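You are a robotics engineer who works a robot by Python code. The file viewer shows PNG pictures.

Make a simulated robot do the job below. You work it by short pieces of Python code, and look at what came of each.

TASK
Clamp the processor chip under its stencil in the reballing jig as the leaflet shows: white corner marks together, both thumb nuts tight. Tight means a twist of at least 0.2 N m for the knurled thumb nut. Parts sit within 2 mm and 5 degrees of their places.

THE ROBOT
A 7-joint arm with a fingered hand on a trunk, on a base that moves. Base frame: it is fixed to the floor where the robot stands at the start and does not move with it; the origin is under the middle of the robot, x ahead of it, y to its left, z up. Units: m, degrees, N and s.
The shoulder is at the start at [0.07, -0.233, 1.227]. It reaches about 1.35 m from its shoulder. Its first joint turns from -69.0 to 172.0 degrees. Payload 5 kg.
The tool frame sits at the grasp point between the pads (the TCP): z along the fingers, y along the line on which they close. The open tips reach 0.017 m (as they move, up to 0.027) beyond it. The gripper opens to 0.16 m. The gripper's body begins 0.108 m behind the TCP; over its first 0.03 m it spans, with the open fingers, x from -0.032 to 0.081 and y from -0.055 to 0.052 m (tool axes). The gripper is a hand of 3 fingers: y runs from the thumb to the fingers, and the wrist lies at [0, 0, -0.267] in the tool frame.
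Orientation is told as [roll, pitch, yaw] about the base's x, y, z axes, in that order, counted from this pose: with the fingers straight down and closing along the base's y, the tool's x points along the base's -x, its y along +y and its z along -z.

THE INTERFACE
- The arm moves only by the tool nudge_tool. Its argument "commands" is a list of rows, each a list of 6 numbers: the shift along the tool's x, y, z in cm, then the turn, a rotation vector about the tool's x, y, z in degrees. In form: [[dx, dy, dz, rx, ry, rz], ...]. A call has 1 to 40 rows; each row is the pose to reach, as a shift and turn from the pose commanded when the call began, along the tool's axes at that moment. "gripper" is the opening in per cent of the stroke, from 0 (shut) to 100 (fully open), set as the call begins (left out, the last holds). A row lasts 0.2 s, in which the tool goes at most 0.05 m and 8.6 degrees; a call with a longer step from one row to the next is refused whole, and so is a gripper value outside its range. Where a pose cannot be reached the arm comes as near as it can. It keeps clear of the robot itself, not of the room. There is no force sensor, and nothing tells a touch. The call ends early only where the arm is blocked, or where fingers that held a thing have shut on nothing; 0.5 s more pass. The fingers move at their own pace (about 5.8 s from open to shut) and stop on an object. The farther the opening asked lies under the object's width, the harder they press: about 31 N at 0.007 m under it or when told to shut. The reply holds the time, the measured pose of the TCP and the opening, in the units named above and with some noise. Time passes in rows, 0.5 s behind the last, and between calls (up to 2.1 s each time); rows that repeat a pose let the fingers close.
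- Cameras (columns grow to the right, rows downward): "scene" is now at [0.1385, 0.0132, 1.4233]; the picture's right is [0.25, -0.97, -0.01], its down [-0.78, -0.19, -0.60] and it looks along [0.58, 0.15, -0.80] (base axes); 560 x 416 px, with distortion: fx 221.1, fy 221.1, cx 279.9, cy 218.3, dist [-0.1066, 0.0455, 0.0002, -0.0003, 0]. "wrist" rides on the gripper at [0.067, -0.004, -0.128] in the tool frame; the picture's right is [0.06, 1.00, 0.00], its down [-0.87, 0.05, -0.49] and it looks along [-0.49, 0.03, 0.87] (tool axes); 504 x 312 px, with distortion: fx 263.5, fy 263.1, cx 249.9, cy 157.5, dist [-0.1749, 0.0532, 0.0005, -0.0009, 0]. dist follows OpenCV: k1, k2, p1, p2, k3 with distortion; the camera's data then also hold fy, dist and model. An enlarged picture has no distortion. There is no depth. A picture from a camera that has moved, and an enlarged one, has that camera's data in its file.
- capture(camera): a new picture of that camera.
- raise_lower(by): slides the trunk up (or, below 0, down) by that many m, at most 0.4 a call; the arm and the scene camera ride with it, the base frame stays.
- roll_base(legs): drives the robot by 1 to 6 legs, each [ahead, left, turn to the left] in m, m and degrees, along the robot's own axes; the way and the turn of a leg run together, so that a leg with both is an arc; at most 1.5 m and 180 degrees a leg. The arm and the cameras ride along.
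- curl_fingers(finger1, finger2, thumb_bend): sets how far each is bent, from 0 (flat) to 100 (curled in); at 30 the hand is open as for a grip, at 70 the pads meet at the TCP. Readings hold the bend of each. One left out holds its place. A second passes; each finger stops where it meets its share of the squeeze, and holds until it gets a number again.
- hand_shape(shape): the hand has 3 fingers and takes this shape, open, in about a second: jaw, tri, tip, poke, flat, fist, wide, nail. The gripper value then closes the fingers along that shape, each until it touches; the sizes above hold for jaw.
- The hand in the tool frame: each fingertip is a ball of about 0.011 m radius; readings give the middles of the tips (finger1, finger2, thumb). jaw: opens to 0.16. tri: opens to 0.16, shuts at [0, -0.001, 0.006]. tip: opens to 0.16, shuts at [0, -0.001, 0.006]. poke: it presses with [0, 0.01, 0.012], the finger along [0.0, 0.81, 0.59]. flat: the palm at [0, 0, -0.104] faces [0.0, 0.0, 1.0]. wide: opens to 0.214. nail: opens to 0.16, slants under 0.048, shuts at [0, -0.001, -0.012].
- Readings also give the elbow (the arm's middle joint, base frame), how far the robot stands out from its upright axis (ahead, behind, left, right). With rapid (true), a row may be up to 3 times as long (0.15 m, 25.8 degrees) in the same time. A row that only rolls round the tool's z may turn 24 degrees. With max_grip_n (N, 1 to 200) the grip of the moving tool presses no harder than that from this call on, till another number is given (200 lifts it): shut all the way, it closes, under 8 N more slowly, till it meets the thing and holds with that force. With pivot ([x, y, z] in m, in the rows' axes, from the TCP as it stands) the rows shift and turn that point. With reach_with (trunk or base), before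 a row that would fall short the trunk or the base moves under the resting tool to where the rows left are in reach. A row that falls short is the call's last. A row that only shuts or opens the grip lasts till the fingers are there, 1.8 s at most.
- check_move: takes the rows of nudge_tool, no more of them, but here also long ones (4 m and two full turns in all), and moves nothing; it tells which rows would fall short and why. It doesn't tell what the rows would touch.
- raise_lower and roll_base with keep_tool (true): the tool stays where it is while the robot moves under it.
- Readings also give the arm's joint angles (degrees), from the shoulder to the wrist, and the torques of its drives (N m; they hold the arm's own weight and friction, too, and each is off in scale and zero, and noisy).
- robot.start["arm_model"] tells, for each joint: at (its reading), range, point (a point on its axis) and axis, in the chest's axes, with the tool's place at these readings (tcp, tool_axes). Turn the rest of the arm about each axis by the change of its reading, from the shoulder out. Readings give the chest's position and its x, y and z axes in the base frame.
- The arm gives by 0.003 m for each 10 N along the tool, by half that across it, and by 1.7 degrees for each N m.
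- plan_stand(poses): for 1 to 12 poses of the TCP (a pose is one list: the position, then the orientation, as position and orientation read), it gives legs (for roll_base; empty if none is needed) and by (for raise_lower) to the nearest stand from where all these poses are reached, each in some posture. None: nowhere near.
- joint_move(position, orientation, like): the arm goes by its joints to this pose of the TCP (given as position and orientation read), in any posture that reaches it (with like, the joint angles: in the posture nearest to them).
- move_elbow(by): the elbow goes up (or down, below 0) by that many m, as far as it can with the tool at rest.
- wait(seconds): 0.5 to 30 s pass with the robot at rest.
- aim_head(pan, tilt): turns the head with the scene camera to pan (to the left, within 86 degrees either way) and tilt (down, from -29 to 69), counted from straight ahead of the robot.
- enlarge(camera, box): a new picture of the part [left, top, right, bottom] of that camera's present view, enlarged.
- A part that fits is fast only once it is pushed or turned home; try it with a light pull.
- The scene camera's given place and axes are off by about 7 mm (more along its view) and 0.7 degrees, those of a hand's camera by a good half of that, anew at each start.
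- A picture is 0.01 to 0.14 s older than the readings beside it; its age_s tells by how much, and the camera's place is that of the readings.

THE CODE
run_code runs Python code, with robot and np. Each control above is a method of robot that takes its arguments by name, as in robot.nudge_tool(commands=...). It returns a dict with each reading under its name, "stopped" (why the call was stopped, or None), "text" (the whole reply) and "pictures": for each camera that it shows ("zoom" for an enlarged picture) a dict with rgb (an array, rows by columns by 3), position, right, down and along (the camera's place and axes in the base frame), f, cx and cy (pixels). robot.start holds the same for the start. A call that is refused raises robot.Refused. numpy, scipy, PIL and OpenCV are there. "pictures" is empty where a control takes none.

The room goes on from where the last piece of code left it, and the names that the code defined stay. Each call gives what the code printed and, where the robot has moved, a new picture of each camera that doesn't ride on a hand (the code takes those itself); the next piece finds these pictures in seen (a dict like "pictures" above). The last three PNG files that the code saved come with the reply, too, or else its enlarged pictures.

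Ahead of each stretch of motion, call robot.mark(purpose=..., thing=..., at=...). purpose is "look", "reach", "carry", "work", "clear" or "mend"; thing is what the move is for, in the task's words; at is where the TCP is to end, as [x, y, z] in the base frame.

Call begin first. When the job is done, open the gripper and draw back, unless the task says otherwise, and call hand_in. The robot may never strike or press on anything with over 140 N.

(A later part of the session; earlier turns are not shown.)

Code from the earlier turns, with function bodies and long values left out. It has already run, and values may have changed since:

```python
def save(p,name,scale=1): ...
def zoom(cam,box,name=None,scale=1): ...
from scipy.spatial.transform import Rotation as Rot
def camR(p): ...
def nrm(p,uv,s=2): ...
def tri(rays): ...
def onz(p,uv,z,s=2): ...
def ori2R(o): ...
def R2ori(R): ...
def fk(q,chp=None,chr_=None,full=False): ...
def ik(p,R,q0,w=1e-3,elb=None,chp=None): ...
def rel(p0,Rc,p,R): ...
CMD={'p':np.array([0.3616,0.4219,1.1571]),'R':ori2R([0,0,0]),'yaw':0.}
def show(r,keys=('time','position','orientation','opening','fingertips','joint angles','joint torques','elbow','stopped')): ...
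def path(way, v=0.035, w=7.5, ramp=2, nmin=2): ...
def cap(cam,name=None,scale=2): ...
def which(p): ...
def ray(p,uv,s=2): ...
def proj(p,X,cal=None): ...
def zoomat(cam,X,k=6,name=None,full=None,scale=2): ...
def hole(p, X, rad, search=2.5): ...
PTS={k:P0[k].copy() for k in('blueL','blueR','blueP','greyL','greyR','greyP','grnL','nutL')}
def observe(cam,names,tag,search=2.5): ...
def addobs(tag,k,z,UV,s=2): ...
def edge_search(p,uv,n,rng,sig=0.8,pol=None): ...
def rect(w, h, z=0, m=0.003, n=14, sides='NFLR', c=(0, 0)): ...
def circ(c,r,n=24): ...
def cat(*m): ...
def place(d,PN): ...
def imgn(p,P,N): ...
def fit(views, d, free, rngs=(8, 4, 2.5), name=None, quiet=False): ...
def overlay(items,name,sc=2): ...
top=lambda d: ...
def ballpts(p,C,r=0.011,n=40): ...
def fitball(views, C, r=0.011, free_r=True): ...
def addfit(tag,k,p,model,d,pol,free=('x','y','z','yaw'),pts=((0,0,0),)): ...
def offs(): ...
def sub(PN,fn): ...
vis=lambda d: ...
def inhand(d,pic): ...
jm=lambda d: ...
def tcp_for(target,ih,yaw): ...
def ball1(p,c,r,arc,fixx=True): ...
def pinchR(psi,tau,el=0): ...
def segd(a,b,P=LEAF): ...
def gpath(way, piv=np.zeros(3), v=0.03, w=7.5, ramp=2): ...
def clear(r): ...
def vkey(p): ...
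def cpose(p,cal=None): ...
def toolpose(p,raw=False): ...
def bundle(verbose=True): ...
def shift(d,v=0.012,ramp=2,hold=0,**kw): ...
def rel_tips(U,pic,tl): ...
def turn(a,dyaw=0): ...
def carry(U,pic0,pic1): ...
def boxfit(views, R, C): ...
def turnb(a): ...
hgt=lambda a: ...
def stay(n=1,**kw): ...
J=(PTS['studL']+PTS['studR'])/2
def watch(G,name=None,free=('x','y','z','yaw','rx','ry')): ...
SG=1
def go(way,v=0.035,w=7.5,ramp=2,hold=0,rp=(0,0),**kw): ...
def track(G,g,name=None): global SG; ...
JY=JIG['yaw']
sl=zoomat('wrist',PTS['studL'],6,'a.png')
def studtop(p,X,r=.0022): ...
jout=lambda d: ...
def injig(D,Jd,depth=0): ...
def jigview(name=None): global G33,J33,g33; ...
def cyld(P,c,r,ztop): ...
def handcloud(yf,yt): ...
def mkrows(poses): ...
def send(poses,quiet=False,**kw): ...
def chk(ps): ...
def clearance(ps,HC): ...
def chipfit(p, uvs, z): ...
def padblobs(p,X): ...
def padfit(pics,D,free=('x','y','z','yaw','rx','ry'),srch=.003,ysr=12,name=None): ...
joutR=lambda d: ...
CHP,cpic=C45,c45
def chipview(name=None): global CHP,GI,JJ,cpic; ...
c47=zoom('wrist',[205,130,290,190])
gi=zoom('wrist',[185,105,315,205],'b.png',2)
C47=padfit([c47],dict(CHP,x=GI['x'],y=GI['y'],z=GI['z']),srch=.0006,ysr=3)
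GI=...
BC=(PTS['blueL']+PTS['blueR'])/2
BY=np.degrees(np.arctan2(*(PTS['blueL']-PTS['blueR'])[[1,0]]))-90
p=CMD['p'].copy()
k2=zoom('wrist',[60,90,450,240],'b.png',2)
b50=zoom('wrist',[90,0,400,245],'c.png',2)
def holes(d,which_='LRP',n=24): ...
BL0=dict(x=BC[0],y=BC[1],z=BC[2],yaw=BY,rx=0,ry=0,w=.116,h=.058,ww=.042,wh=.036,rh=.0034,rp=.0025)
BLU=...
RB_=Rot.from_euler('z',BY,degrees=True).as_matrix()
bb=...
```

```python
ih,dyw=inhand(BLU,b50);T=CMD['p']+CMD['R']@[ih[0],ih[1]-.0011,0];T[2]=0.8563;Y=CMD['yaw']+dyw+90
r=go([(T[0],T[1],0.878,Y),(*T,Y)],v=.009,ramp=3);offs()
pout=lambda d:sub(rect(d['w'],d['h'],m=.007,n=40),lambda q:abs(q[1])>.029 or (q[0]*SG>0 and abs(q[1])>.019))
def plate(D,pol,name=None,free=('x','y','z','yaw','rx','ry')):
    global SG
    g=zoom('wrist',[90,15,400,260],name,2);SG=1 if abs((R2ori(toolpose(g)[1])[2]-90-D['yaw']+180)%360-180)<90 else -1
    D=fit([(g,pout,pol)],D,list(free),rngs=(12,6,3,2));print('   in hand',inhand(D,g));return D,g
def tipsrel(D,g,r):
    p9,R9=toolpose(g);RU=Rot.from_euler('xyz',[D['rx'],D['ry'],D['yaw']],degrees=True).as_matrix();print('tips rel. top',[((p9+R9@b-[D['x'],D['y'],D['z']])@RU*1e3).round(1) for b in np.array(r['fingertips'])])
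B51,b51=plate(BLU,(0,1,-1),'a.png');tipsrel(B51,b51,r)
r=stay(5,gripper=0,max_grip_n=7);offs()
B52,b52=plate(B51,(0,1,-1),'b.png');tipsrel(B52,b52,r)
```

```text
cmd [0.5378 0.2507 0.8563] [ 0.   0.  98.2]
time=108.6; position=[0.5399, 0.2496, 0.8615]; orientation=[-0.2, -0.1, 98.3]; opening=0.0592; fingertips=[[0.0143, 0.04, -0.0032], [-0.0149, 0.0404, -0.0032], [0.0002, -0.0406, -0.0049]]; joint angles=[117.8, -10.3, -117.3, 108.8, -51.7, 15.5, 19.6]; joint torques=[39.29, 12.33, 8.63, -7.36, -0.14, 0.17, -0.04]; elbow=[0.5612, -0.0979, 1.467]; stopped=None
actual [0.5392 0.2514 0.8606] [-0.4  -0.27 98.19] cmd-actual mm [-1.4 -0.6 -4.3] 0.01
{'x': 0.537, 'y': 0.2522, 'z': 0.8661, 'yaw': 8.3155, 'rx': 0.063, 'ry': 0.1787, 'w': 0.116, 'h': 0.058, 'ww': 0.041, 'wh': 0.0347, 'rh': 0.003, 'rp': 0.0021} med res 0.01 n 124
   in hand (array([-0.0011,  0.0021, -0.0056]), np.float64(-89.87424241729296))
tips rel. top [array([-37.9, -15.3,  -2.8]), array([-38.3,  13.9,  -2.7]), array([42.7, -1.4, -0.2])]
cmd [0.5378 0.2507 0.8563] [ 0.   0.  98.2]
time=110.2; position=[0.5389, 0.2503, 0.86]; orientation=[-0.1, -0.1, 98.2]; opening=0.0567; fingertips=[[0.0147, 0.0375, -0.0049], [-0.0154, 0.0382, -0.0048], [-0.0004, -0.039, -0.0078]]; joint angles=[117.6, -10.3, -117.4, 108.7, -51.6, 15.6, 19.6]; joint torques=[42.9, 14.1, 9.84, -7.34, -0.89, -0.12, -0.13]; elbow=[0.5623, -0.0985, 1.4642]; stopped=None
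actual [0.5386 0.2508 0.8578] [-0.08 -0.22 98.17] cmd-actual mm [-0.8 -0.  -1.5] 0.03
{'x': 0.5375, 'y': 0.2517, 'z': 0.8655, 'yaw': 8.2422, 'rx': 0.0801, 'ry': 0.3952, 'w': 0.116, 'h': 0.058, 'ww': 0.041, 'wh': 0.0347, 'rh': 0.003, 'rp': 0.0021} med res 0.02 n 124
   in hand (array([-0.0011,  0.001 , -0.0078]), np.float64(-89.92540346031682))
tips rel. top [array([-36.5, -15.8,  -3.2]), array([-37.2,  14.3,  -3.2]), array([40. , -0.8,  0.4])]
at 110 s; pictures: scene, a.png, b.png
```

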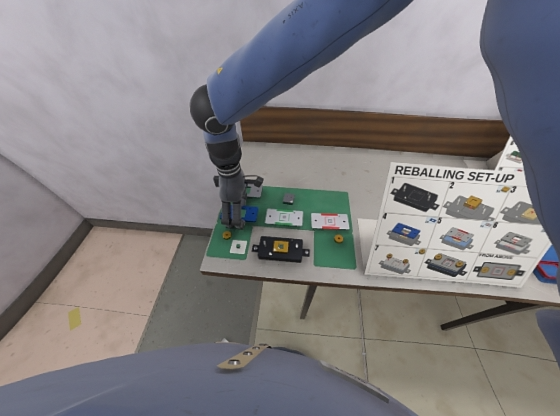

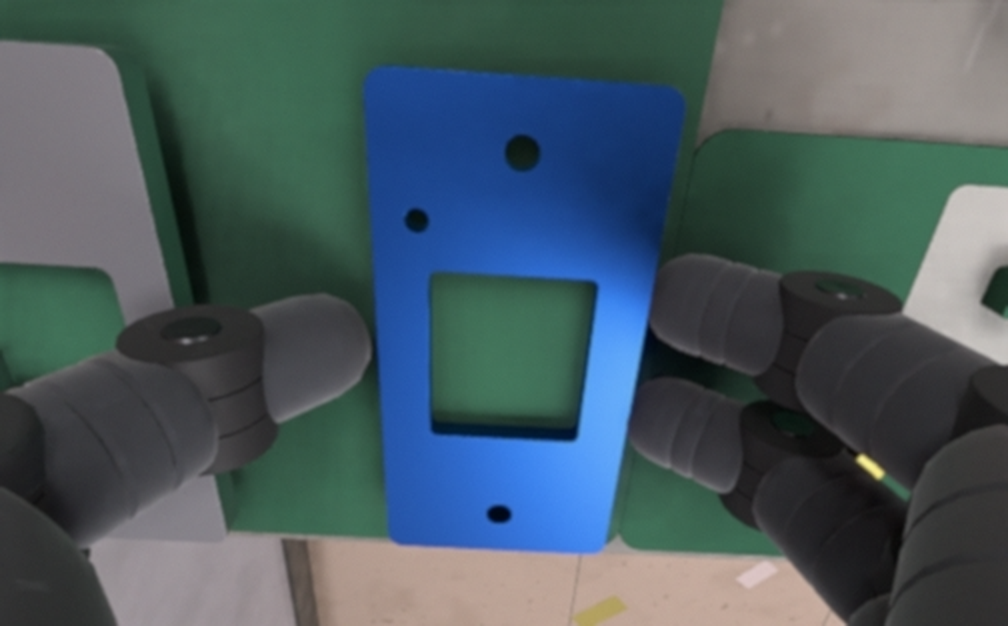

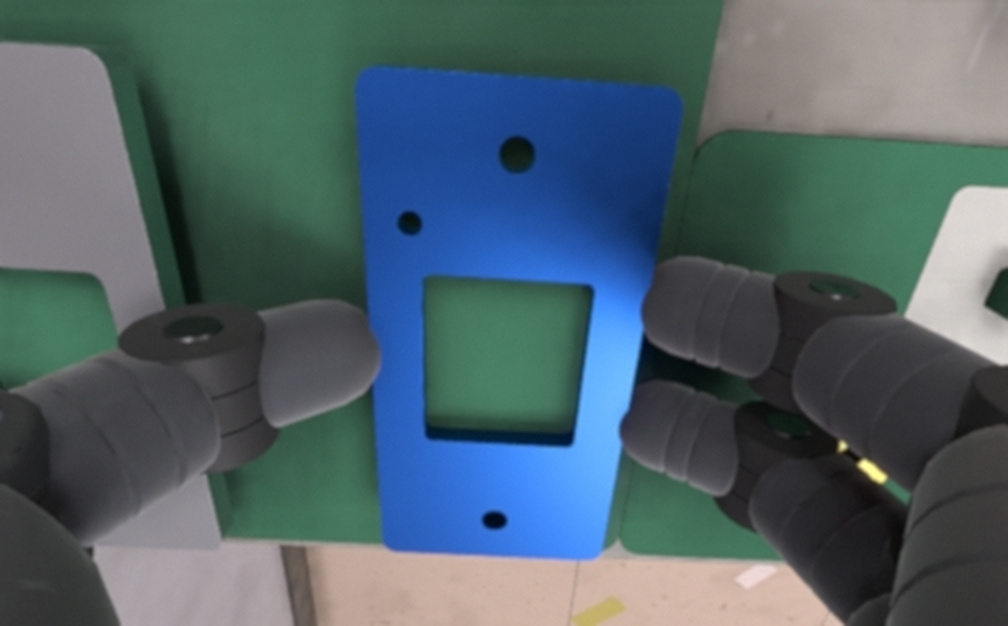

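```python
zoom('wrist',[150,125,220,185],'b.png',2)
robot.mark(purpose='carry',thing='blue spacer plate',at=[float(J[0]),float(J[1]),0.874])
r=shift([0,0,0.006],v=.003,ramp=1);offs()
B53,b53=plate(dict(B52,z=B52['z']+.004),(0,1,-1),'a.png');tipsrel(B53,b53,r)
zoom('wrist',[150,125,220,185],'c.png',2);
```

```text
cmd [0.5378 0.2507 0.8623] [ 0.   0.  98.2]
time=111.4; position=[0.5386, 0.2506, 0.8638]; orientation=[0.0, -0.1, 98.2]; opening=0.0567; fingertips=[[0.0147, 0.0375, -0.0049], [-0.0154, 0.0382, -0.0048], [-0.0004, -0.039, -0.0078]]; joint angles=[117.8, -10.2, -117.1, 108.7, -51.8, 16.0, 19.6]; joint torques=[44.24, 14.59, 11.61, -8.13, -0.46, -0.07, -0.14]; elbow=[0.5625, -0.1015, 1.4704]; stopped=None
actual [0.5373 0.2519 0.8621] [ 0.04 -0.15 98.26] cmd-actual mm [ 0.5 -1.1  0.2] -0.06
{'x': 0.5361, 'y': 0.2528, 'z': 0.8701, 'yaw': 8.3833, 'rx': -0.216, 'ry': 0.1151, 'w': 0.116, 'h': 0.058, 'ww': 0.041, 'wh': 0.0347, 'rh': 0.003, 'rp': 0.0021} med res 0.01 n 124
   in hand (array([-0.0011,  0.001 , -0.008 ]), np.float64(-89.87366708544478))
tips rel. top [array([-36.5, -15.7,  -3.2]), array([-37.1,  14.4,  -3.2]), array([40. , -0.8, -0.2])]
at 111 s; pictures: scene, b.png, a.png, c.png
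```

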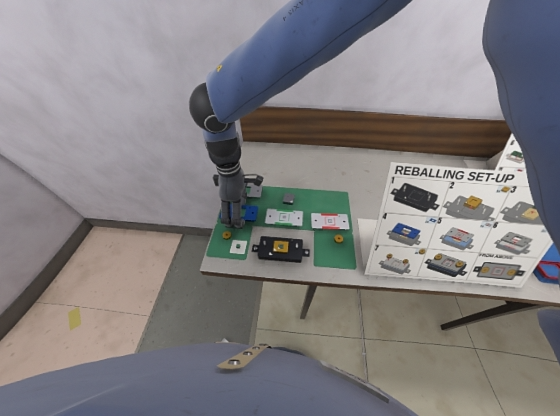

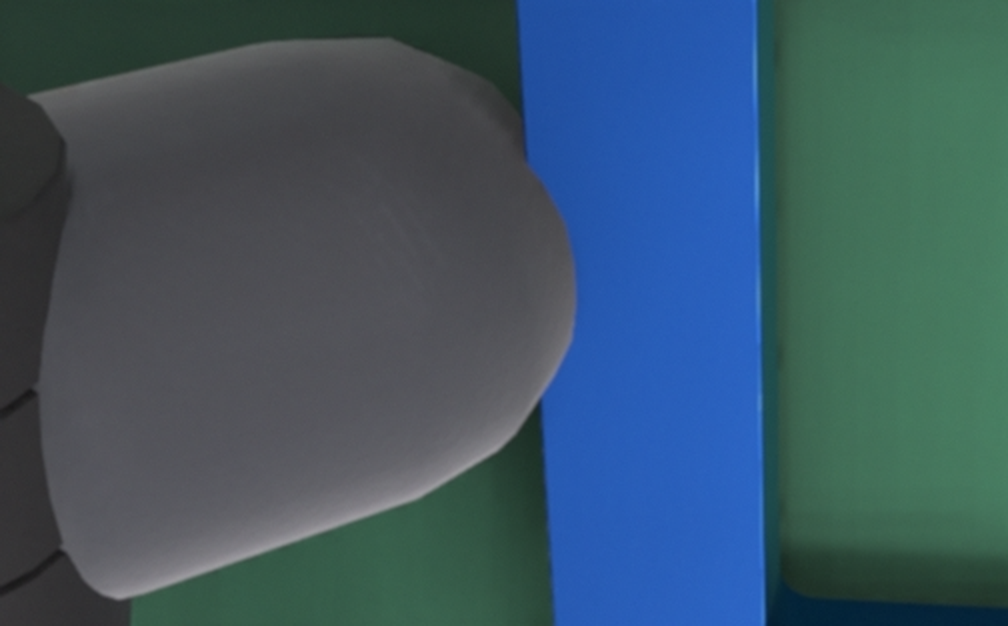

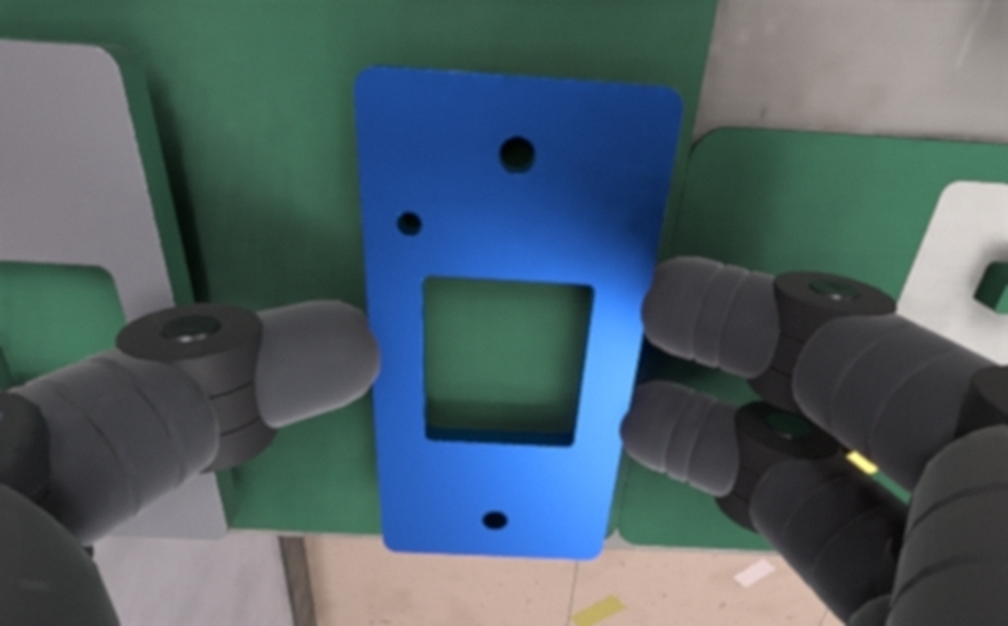

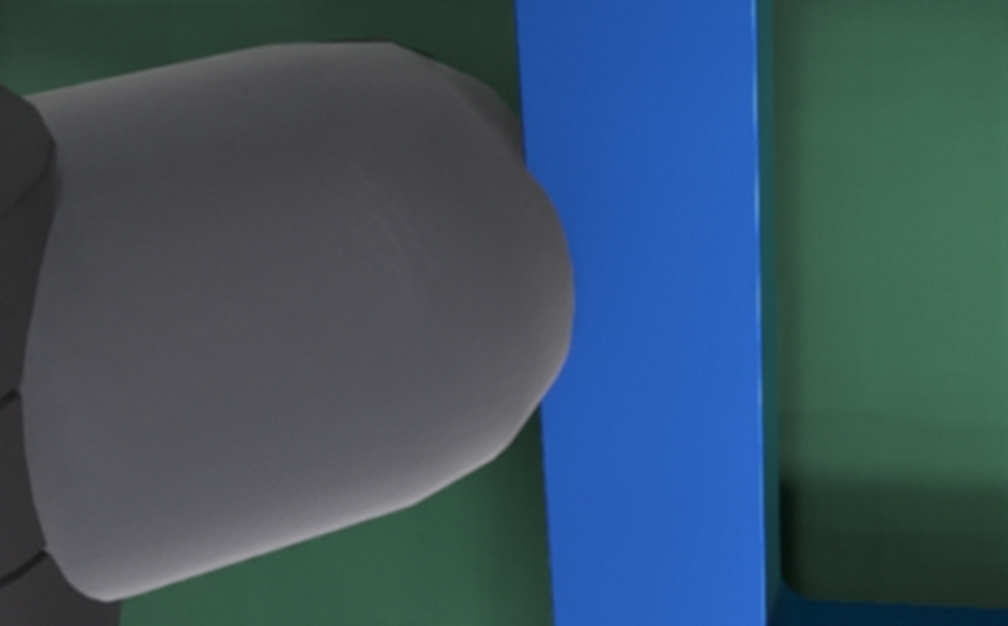

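```python
p=CMD['p'].copy()
r=go([(p[0]-.012,p[1]-.008,0.880,CMD['yaw'])],v=.008)
B54,b54=plate(carry(B53,b53,cap('wrist')),(0,1,-1));ih,dyw=inhand(B54,b54)
assert abs(ih[2]+.008)<.0005 and abs(B54['ry'])<1
T=tcp_for([J[0],J[1],0.8955+0.006+0.003],ih,JY-dyw)+[0.0005,0,0.0005];Y=8.45-dyw
r=go([(0.505,0.215,0.903,Y),(T[0]+.006,T[1]+.012,0.904,Y),(*T,Y)],v=.022,ramp=3,hold=1);offs()
B55,b55=plate(carry(B54,b54,cap('wrist')),(0,1,-1),'a.png')
s55=zoomat('scene',[J[0],J[1],.89],7,'b.png');h55=zoomat('wrist',PTS['studR'],4,'c.png')
```

```text
cmd [0.5258 0.2427 0.88  ] [ 0.   0.  98.2]
time=112.8; position=[0.5254, 0.241, 0.8806]; orientation=[0.0, -0.1, 98.2]; opening=0.0567; fingertips=[[0.0147, 0.0375, -0.0049], [-0.0154, 0.0382, -0.0048], [-0.0004, -0.039, -0.0078]]; joint angles=[119.1, -9.1, -115.5, 111.2, -52.5, 16.4, 20.9]; joint torques=[43.77, 14.96, 11.77, -8.06, -0.55, 0.11, -0.11]; elbow=[0.5597, -0.1106, 1.4806]; stopped=None
{'x': 0.5239, 'y': 0.243, 'z': 0.8876, 'yaw': 8.3281, 'rx': -0.0136, 'ry': 0.1743, 'w': 0.116, 'h': 0.058, 'ww': 0.041, 'wh': 0.0347, 'rh': 0.003, 'rp': 0.0021} med res 0.0 n 124
   in hand (array([-0.0011,  0.001 , -0.0079]), np.float64(-89.83187864931882))
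cmd [0.446  0.0902 0.8971] [ 0.    0.   98.28]
time=115.6; position=[0.4461, 0.09, 0.8976]; orientation=[-0.1, 0.1, 98.1]; opening=0.0567; fingertips=[[0.0147, 0.0375, -0.0049], [-0.0154, 0.0382, -0.0048], [-0.0004, -0.039, -0.0078]]; joint angles=[122.7, 2.7, -115.6, 133.0, -52.1, 9.2, 27.6]; joint torques=[40.15, 8.81, 9.6, -6.66, -0.61, 0.0, -0.06]; elbow=[0.5514, -0.2243, 1.5144]; stopped=None
actual [0.4475 0.0899 0.8976] [-0.07  0.13 98.24] cmd-actual mm [-1.6  0.3 -0.6] 0.05
{'x': 0.4463, 'y': 0.0909, 'z': 0.9053, 'yaw': 8.3649, 'rx': -0.1242, 'ry': 0.0397, 'w': 0.116, 'h': 0.058, 'ww': 0.041, 'wh': 0.0347, 'rh': 0.003, 'rp': 0.0021} med res 0.02 n 124
   in hand (array([-0.0012,  0.001 , -0.0077]), np.float64(-89.8714427499273))
at 116 s; pictures: scene, a.png, b.png, c.png
```

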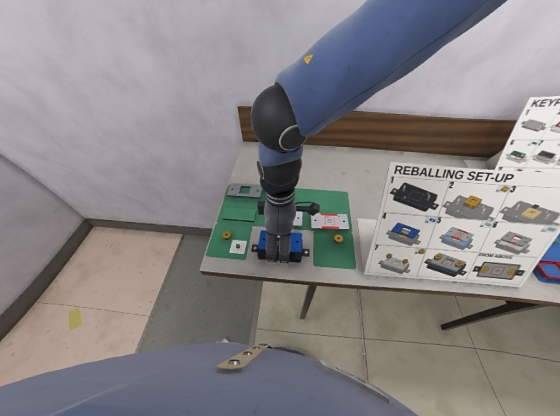

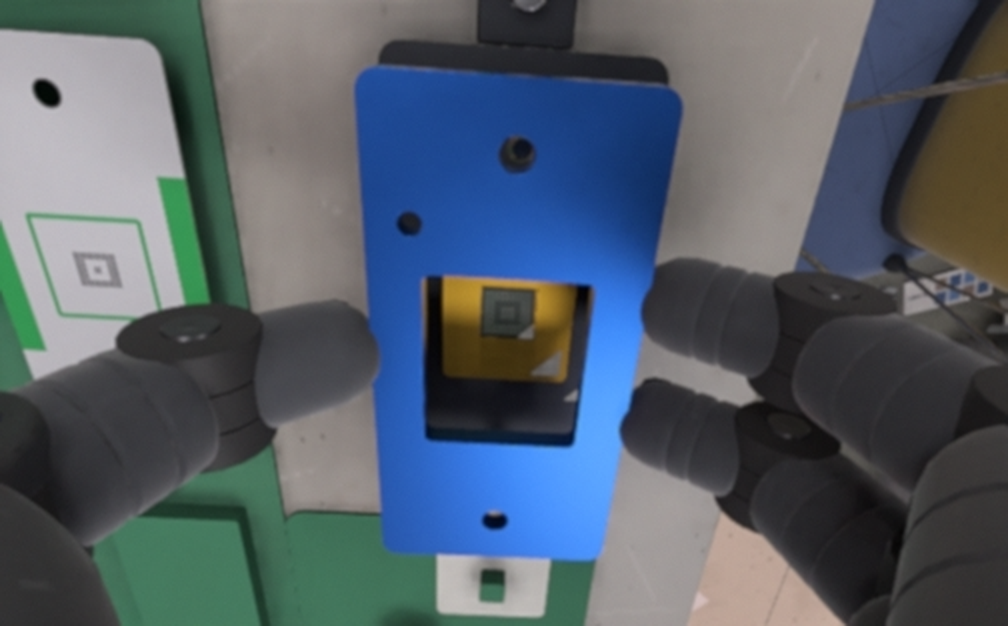

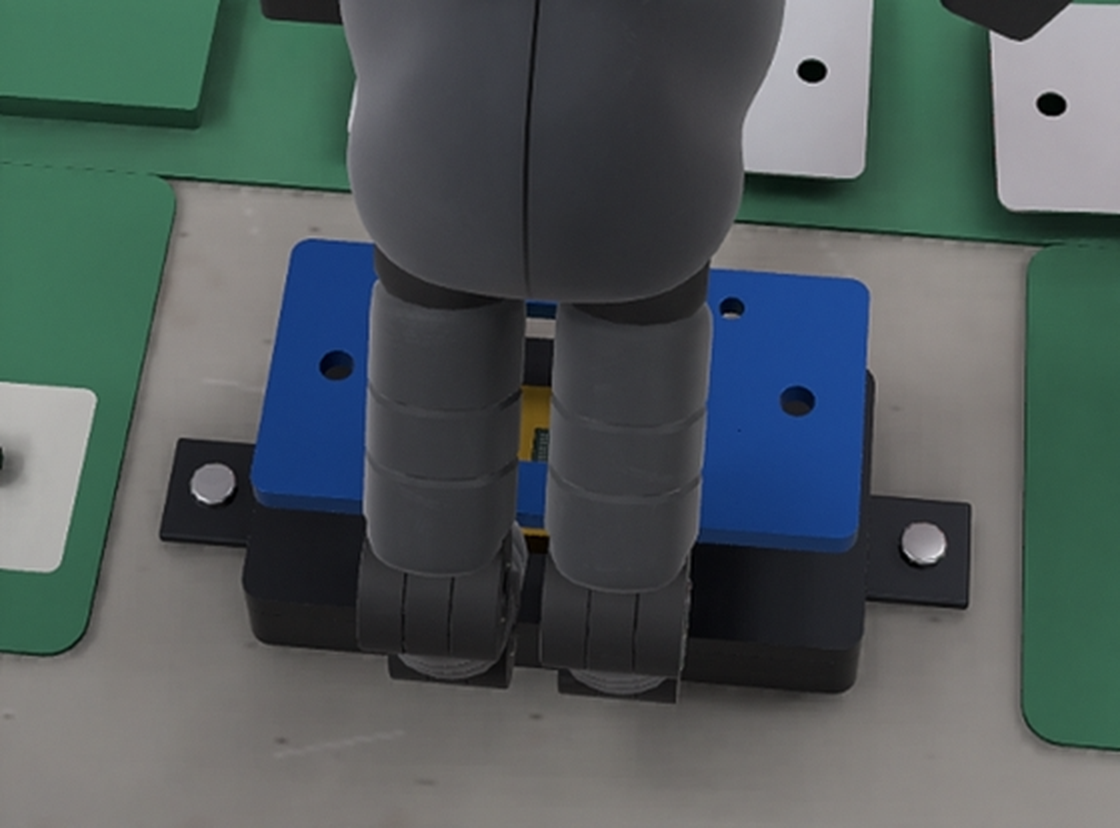

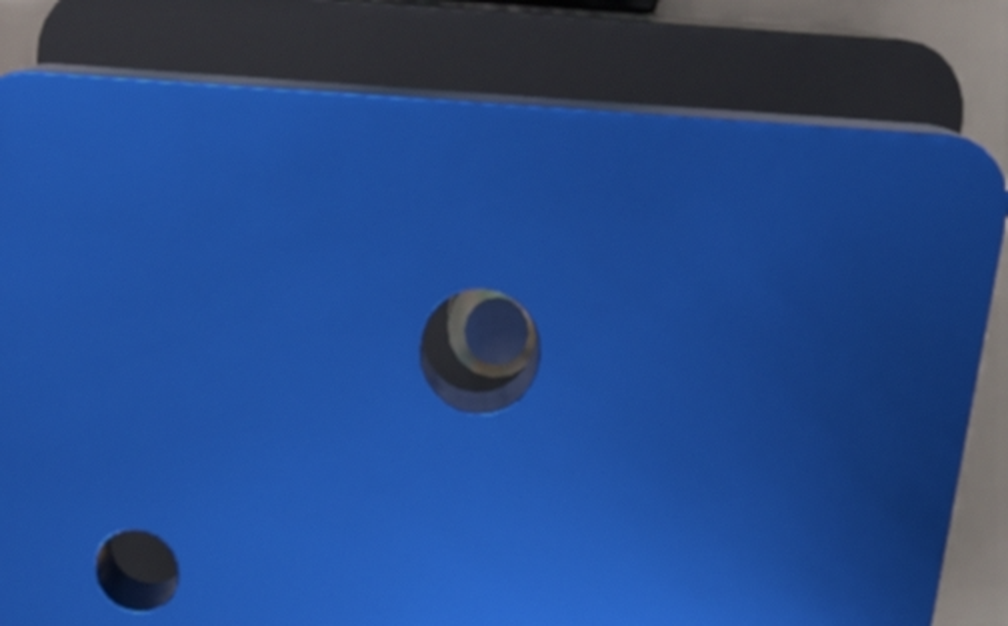

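```python
S_=onz(h55,(497,332),0.8957);H_=onz(h55,(480,351),B55['z']);print(S_,H_,(H_-S_)*1e3,np.linalg.norm(onz(h55,(541,351),B55['z'])-H_))
print('stud dia',np.linalg.norm(onz(sl,(421,330),.894)-onz(sl,(584,330),.894)),'top',np.linalg.norm(onz(sl,(449,338),.8955)-onz(sl,(555,338),.8955)))
Bs=fit([(s55,lambda d:sub(rect(d['w'],d['h'],m=.007,n=30,sides='FLR'),lambda q:abs(q[1])>.042),(0,1,-1))],B55,['x','y','yaw']);print('scene: plate-jig',(np.array([Bs['x'],Bs['y']])-J[:2])*1e3)
r=shift([*(S_-H_)[:2],-0.003],v=.002,ramp=1,hold=1)
def studview(D,g,pol,name,side=-1,zs=.8957):
    D,g=plate(carry(D,g,cap('wrist')),pol);Hc=place(D,(np.array([[0,.045*side,0]]),np.zeros((1,3))))[0][0]
    h=zoomat('wrist',Hc,8);X=np.array([Hc[0],Hc[1],zs])
    im=dict(h);im['rgb']=np.clip(255*(h['rgb']/255.)**.6,0,255).astype(np.uint8)
    overlay([(im,circ(X,.0017,16)[0]),(im,[X])],name);print('px(2x) per mm away/left',2*(proj(h,X+[.001,0,0])-proj(h,X)),2*(proj(h,X+[0,.001,0])-proj(h,X)))
    return D,g,h,X
B56,b56,h56,X56=studview(B55,b55,(0,1,-1),'a.png')
```

```text
[0.4514 0.0468 0.8957] [0.4526 0.0466 0.9053] [ 1.183  -0.2871  9.6017] 0.0035304482589732238
stud dia 0.006142720168591465 top 0.003947667982037964
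{'x': 0.4451, 'y': 0.091, 'z': 0.9053, 'yaw': 8.5677, 'rx': -0.1242, 'ry': 0.0397, 'w': 0.116, 'h': 0.058, 'ww': 0.041, 'wh': 0.0347, 'rh': 0.003, 'rp': 0.0021} med res 0.25 n 66
scene: plate-jig [ 0.7971 -0.1755]
cmd [0.4448 0.0905 0.8941] [ 0.    0.   98.28]
time=116.5; position=[0.4438, 0.0907, 0.8953]; orientation=[0.0, 0.1, 98.1]; opening=0.0567; fingertips=[[0.0147, 0.0375, -0.0049], [-0.0154, 0.0382, -0.0048], [-0.0004, -0.039, -0.0078]]; joint angles=[122.3, 2.4, -115.6, 133.0, -52.2, 8.8, 27.9]; joint torques=[40.66, 9.03, 9.49, -5.53, -0.51, -0.08, -0.1]; elbow=[0.5533, -0.2227, 1.5107]; stopped=None
{'x': 0.4425, 'y': 0.0931, 'z': 0.9012, 'yaw': 8.4074, 'rx': -0.1697, 'ry': 0.2222, 'w': 0.116, 'h': 0.058, 'ww': 0.041, 'wh': 0.0347, 'rh': 0.003, 'rp': 0.0021} med res 0.02 n 124
   in hand (array([-0.0012,  0.001 , -0.0077]), np.float64(-89.85464190594529))
px(2x) per mm away/left [-33.054   -7.3603] [-6.9717 34.5244]
at 117 s; pictures: scene, a.png
```

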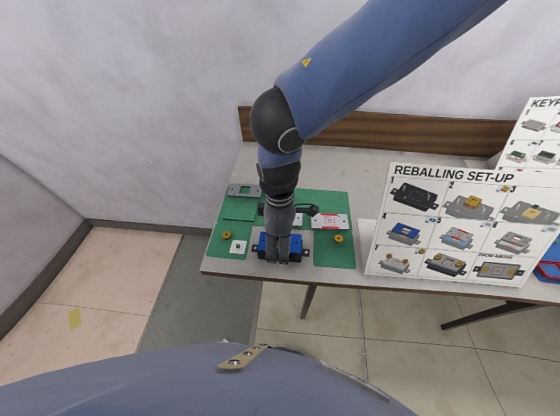

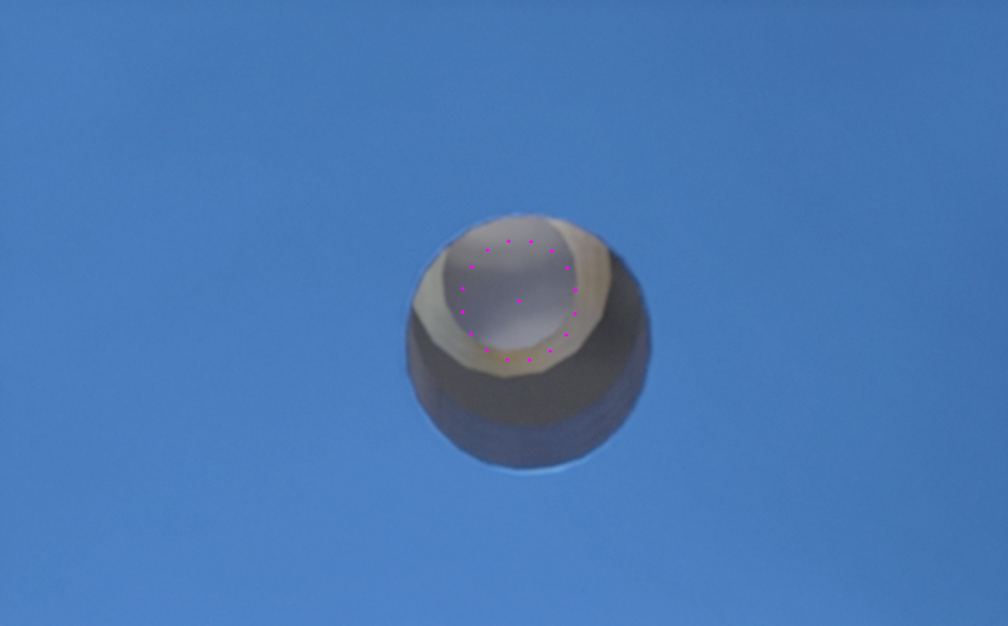

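```python
d=(onz(h56,(511,279),.8957)-X56)*0.75
p=CMD['p'].copy();r=go([(p[0]+d[0],p[1]+d[1],p[2]-.0012,CMD['yaw']),(p[0]+d[0],p[1]+d[1],p[2]-.008,CMD['yaw'])],v=.002,ramp=1)
B57,b57=plate(carry(B56,b56,cap('wrist')),(0,1,-1),'a.png');s57=zoomat('scene',[J[0],J[1],.89],7,'b.png')
```

```text
cmd [0.4451 0.0901 0.8861] [ 0.    0.   98.28]
time=117.8; position=[0.4458, 0.0896, 0.8884]; orientation=[0.0, 0.1, 98.1]; opening=0.0567; fingertips=[[0.0147, 0.0375, -0.0049], [-0.0154, 0.0382, -0.0048], [-0.0004, -0.039, -0.0078]]; joint angles=[121.7, 2.3, -116.1, 132.9, -52.2, 8.1, 27.7]; joint torques=[39.91, 8.58, 9.04, -5.22, -0.55, -0.02, -0.18]; elbow=[0.5568, -0.2227, 1.5051]; stopped=None
{'x': 0.4438, 'y': 0.0905, 'z': 0.8949, 'yaw': 8.2795, 'rx': -0.2051, 'ry': 0.036, 'w': 0.116, 'h': 0.058, 'ww': 0.041, 'wh': 0.0347, 'rh': 0.003, 'rp': 0.0021} med res 0.01 n 124
   in hand (array([-0.0012,  0.0011, -0.0078]), np.float64(-89.8681788929963))
at 118 s; pictures: scene, a.png, b.png
```

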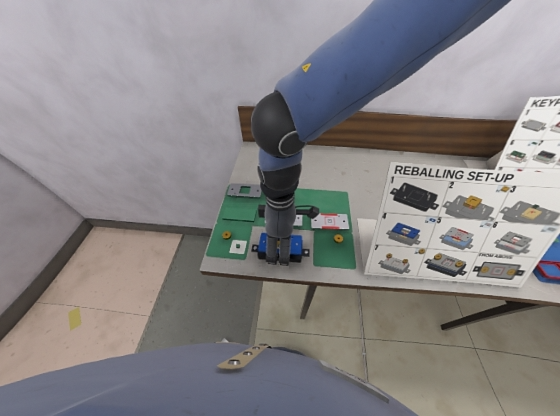

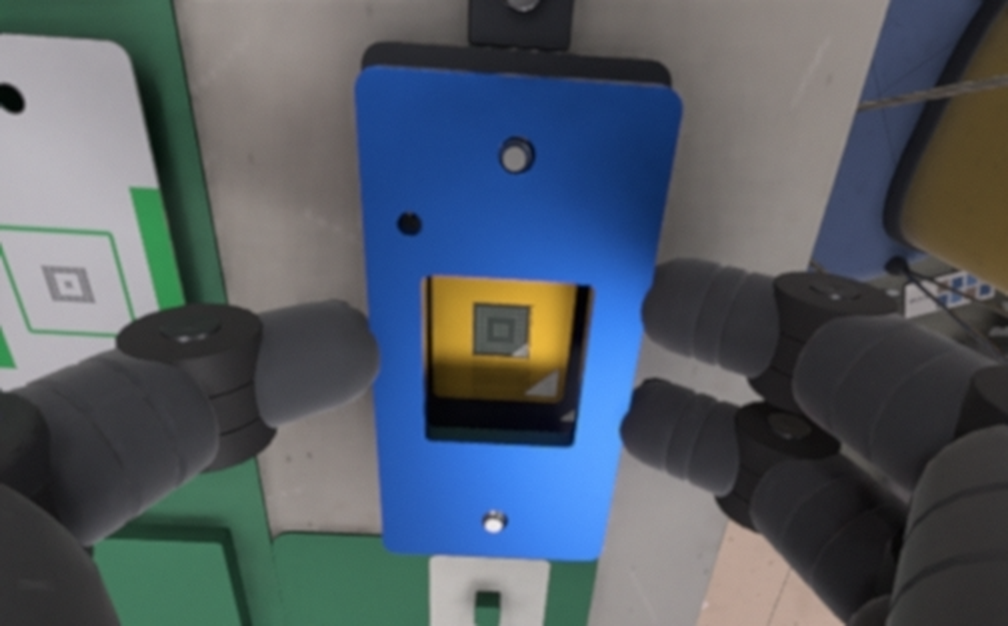

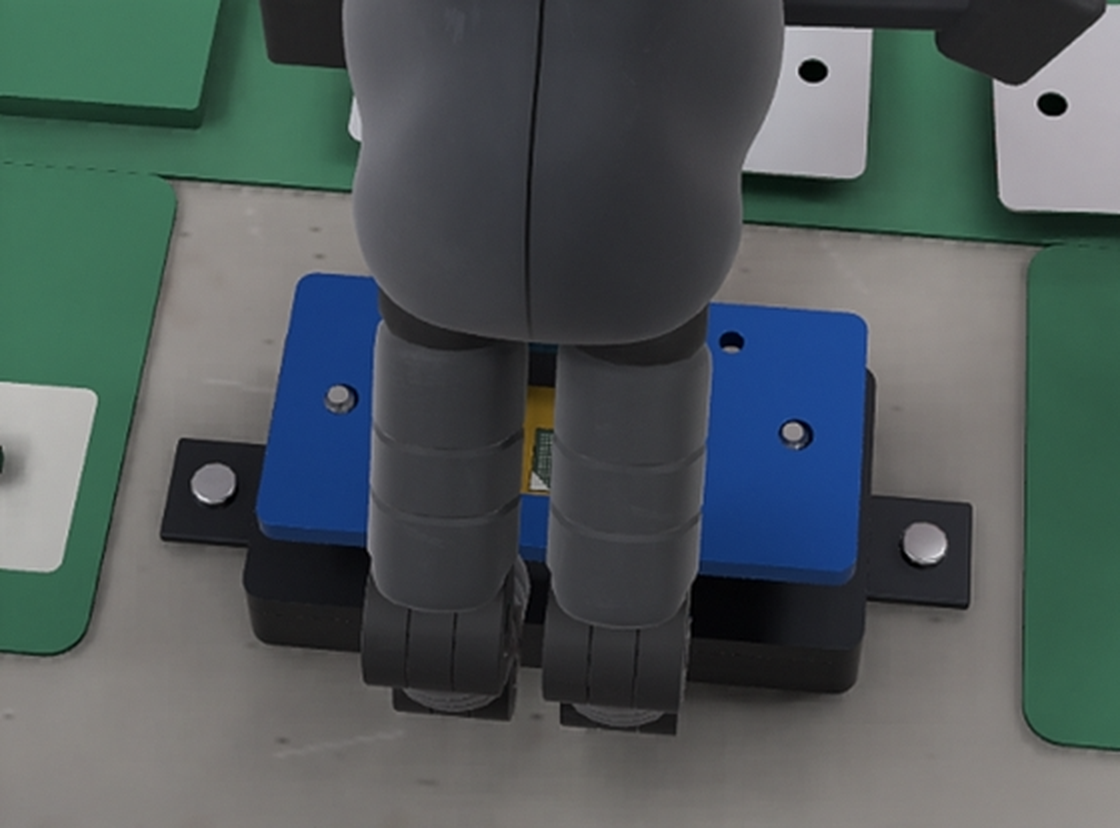

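```python
r=shift([0.0001,0.0001,-0.0108],v=.003,ramp=1)
B58,b58=plate(carry(B57,b57,cap('wrist')),(0,1,-1),'a.png')
robot.mark(purpose='clear',thing='blue spacer plate',at=[float(x) for x in CMD['p']])
r=stay(1,gripper=39)
B59,b59=plate(dict(B58,z=.8752),(0,1,-1),'b.png');s59=zoomat('scene',[J[0],J[1],.88],7,'c.png')
```

```text
cmd [0.4452 0.0902 0.8753] [ 0.    0.   98.28]
time=119.3; position=[0.4443, 0.0902, 0.8758]; orientation=[0.0, 0.1, 98.1]; opening=0.0564; fingertips=[[0.0147, 0.0375, -0.0049], [-0.0154, 0.0382, -0.0048], [-0.0004, -0.039, -0.0078]]; joint angles=[120.5, 1.7, -116.8, 132.6, -52.2, 6.7, 27.5]; joint torques=[42.06, 9.44, 10.33, -5.39, -0.54, 0.05, -0.04]; elbow=[0.562, -0.2171, 1.496]; stopped=None
{'x': 0.4442, 'y': 0.0907, 'z': 0.8833, 'yaw': 8.2617, 'rx': -0.408, 'ry': -0.0822, 'w': 0.116, 'h': 0.058, 'ww': 0.041, 'wh': 0.0347, 'rh': 0.003, 'rp': 0.0021} med res 0.01 n 121
   in hand (array([-0.0011,  0.001 , -0.0083]), np.float64(-89.89864739966741))
cmd [0.4452 0.0902 0.8753] [ 0.    0.   98.28]
time=120.5; position=[0.4452, 0.0893, 0.8766]; orientation=[0.0, 0.1, 98.1]; opening=0.0623; fingertips=[[0.0149, 0.0418, -0.001], [-0.0148, 0.0419, -0.0008], [-0.0004, -0.0422, -0.0016]]; joint angles=[120.5, 1.8, -116.8, 132.7, -52.2, 6.8, 27.6]; joint torques=[40.14, 9.23, 9.1, -4.83, -0.45, -0.02, -0.09]; elbow=[0.5634, -0.2173, 1.4984]; stopped=None
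{'x': 0.4434, 'y': 0.0911, 'z': 0.8754, 'yaw': 8.4542, 'rx': -0.0553, 'ry': 0.2522, 'w': 0.116, 'h': 0.058, 'ww': 0.041, 'wh': 0.0347, 'rh': 0.003, 'rp': 0.0021} med res 0.01 n 121
   in hand (array([-0.001 ,  0.0006, -0.001 ]), np.float64(-89.86837207058865))
at 121 s; pictures: scene, a.png, b.png, c.png
```

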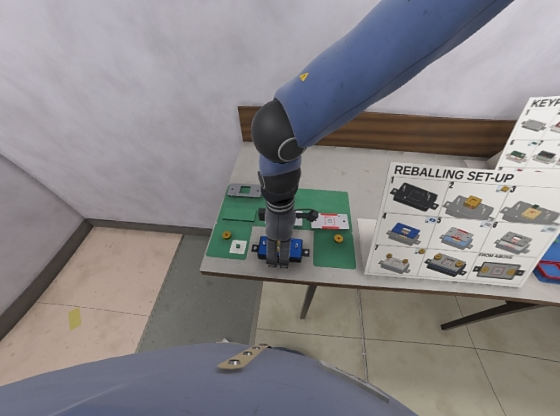

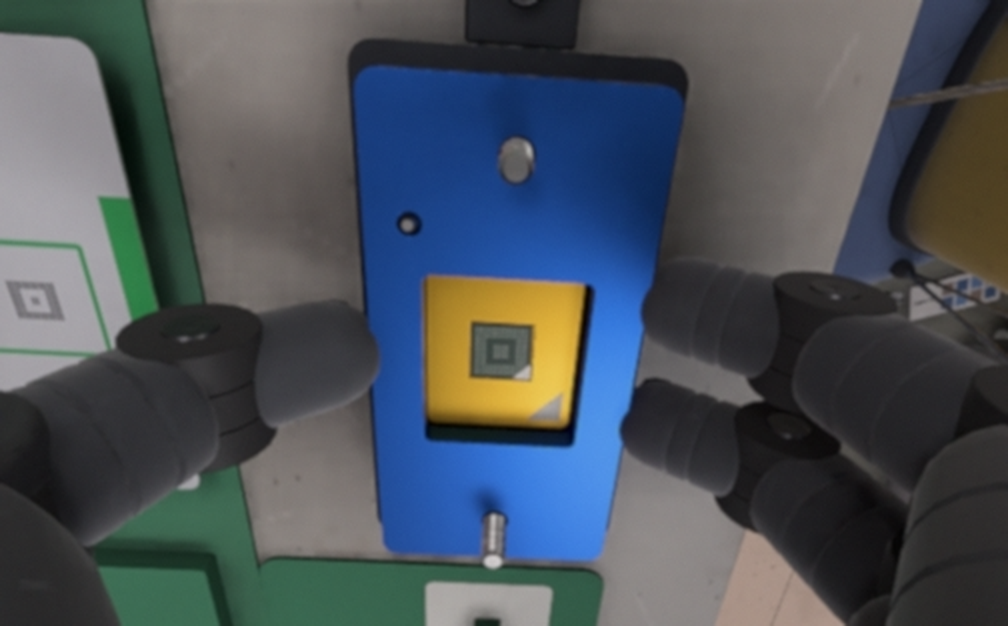

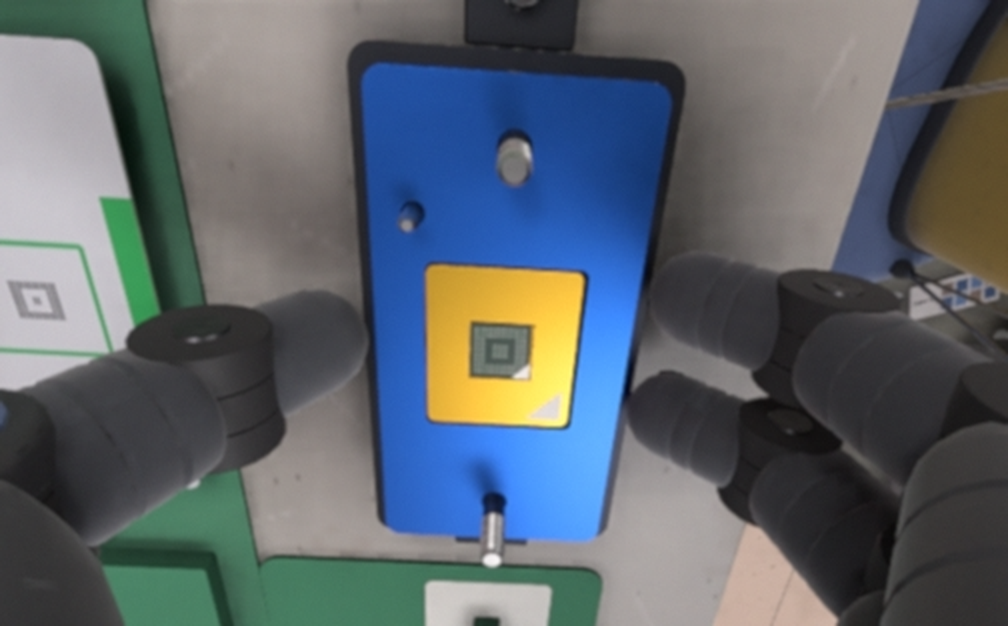

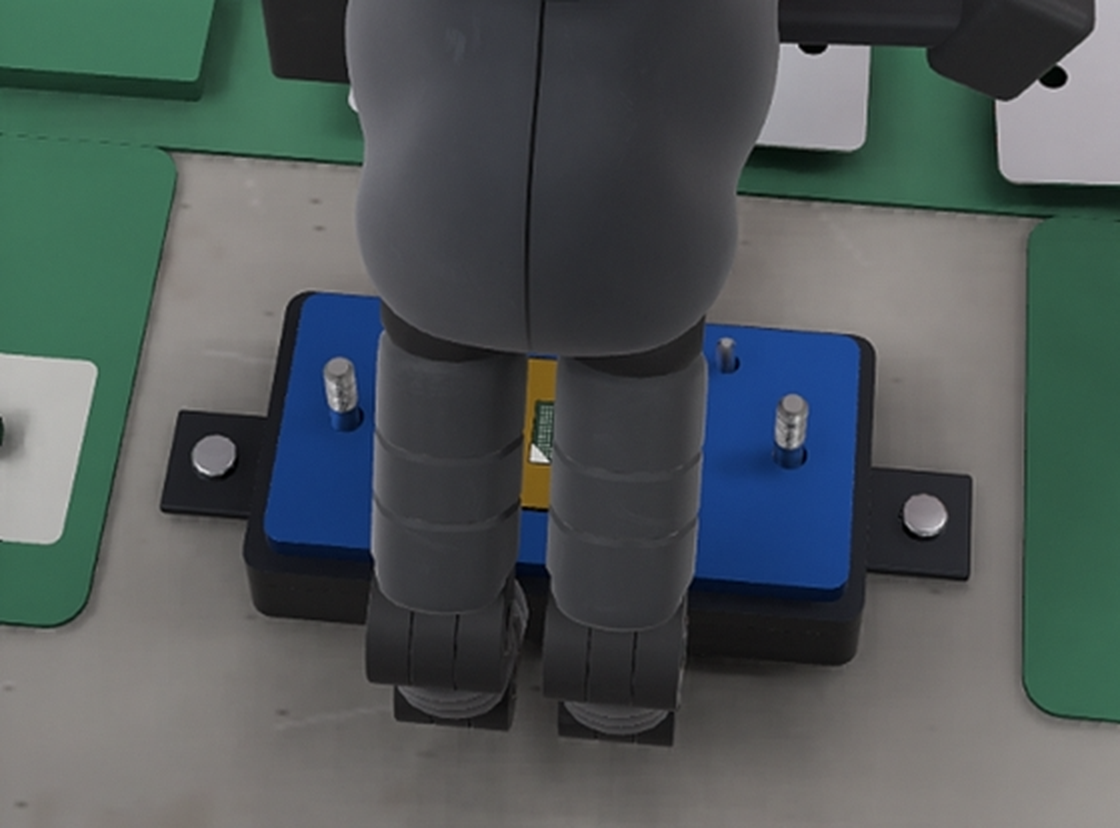

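```python
RC=(PTS['redL2']+PTS['redR2'])/2;RY=np.degrees(np.arctan2(*(PTS['redL2']-PTS['redR2'])[[1,0]]))-90
sR=zoomat('scene',RC,7)
RED=fit([(sR,lambda d:rect(d['w'],d['h'],m=.007,n=24),(-1,0,0))],dict(x=RC[0],y=RC[1],z=.8607,yaw=RY,rx=0,ry=0,w=.1162,h=.0582),['x','y','yaw']);RY=RED['yaw'];RC=np.array([RED['x'],RED['y'],RED['z']])
Rr=ori2R([0,0,RY+90]);nutt=(PTS['nutR']-RC)@Rr;print('nut in tool axes',nutt)
for sh in(0,.008,.012,.016):
    axp=np.array([[.015-sh,.0412+t*.017,.0113+t*.017] for t in np.linspace(0,1,20)]);print(sh,round(1e3*(cyld(axp,nutt,.0135,.013)-.0106),1))
SH=.014;T=RC+Rr@[-SH,-.0005,0];T[2]=0.886
robot.mark(purpose='reach',thing='red stencil',at=[float(T[0]),float(T[1]),0.857])
p=CMD['p'].copy();way=[(p[0],p[1],0.900,CMD['yaw']),(p[0]+.012,p[1]-.008,0.917,99),(T[0]-.015,T[1]+.015,0.912,RY+90),(*T,RY+90)]
clearance(path(way,v=.028)[::2],handcloud(.042,.042)+[0,0,.012])
r=go(way,v=.028,rp=(1.2,0),hold=1,max_grip_n=200);clear(r);offs()
R60,r60=plate(RED,(-1,0,0),'a.png',free=('x','y','z','yaw'))
```

```text
{'x': 0.5769, 'y': -0.0345, 'z': 0.8607, 'yaw': 11.7129, 'rx': 0.0, 'ry': 0.0, 'w': 0.1162, 'h': 0.0582} med res 0.04 n 77
nut in tool axes [ 0.0198  0.0655 -0.0037]
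0 -3.7
0.008 -1.0
0.012 1.1
0.016 3.7
[0.4452 0.0902 0.8843] 98 leaf 151 nutR 140 studs 37 pin 25
[0.4621 0.0786 0.917 ] 99 leaf 138 nutR 138 studs 24 pin 41
[0.5043 0.0441 0.9162] 101 leaf 97 nutR 94 studs 12 pin 25
[0.545  0.0079 0.9138] 102 leaf 57 nutR 53 studs 37 pin 53
[ 0.5714 -0.0174  0.8939] 102 leaf 51 nutR 24 studs 65 pin 74
cmd [ 0.5745 -0.0207  0.886 ] [  1.2    0.   101.71]
time=123.0; position=[0.574, -0.0227, 0.8873]; orientation=[1.2, -0.1, 101.5]; opening=0.062; fingertips=[[0.0149, 0.0418, -0.001], [-0.0148, 0.0419, -0.0008], [-0.0004, -0.0422, -0.0016]]; joint angles=[122.2, 16.3, -126.0, 126.0, -52.3, 11.8, 1.8]; joint torques=[44.72, 2.02, 10.44, -6.45, -0.5, -0.05, -0.07]; elbow=[0.5422, -0.3629, 1.5026]; stopped=None
forearm axis to leaflet 0.105
actual [ 0.5752 -0.0219  0.8856] [  1.07  -0.16 101.55] cmd-actual mm [-0.6  1.2  0.4] 0.17
{'x': 0.5776, 'y': -0.0344, 'z': 0.8615, 'yaw': 11.5021, 'rx': 0.0, 'ry': 0.0, 'w': 0.1162, 'h': 0.0582} med res 0.0 n 84
   in hand (array([ 0.0128, -0.0003,  0.0241]), np.float64(-90.04530383963905))
at 123 s; pictures: scene, a.png
```

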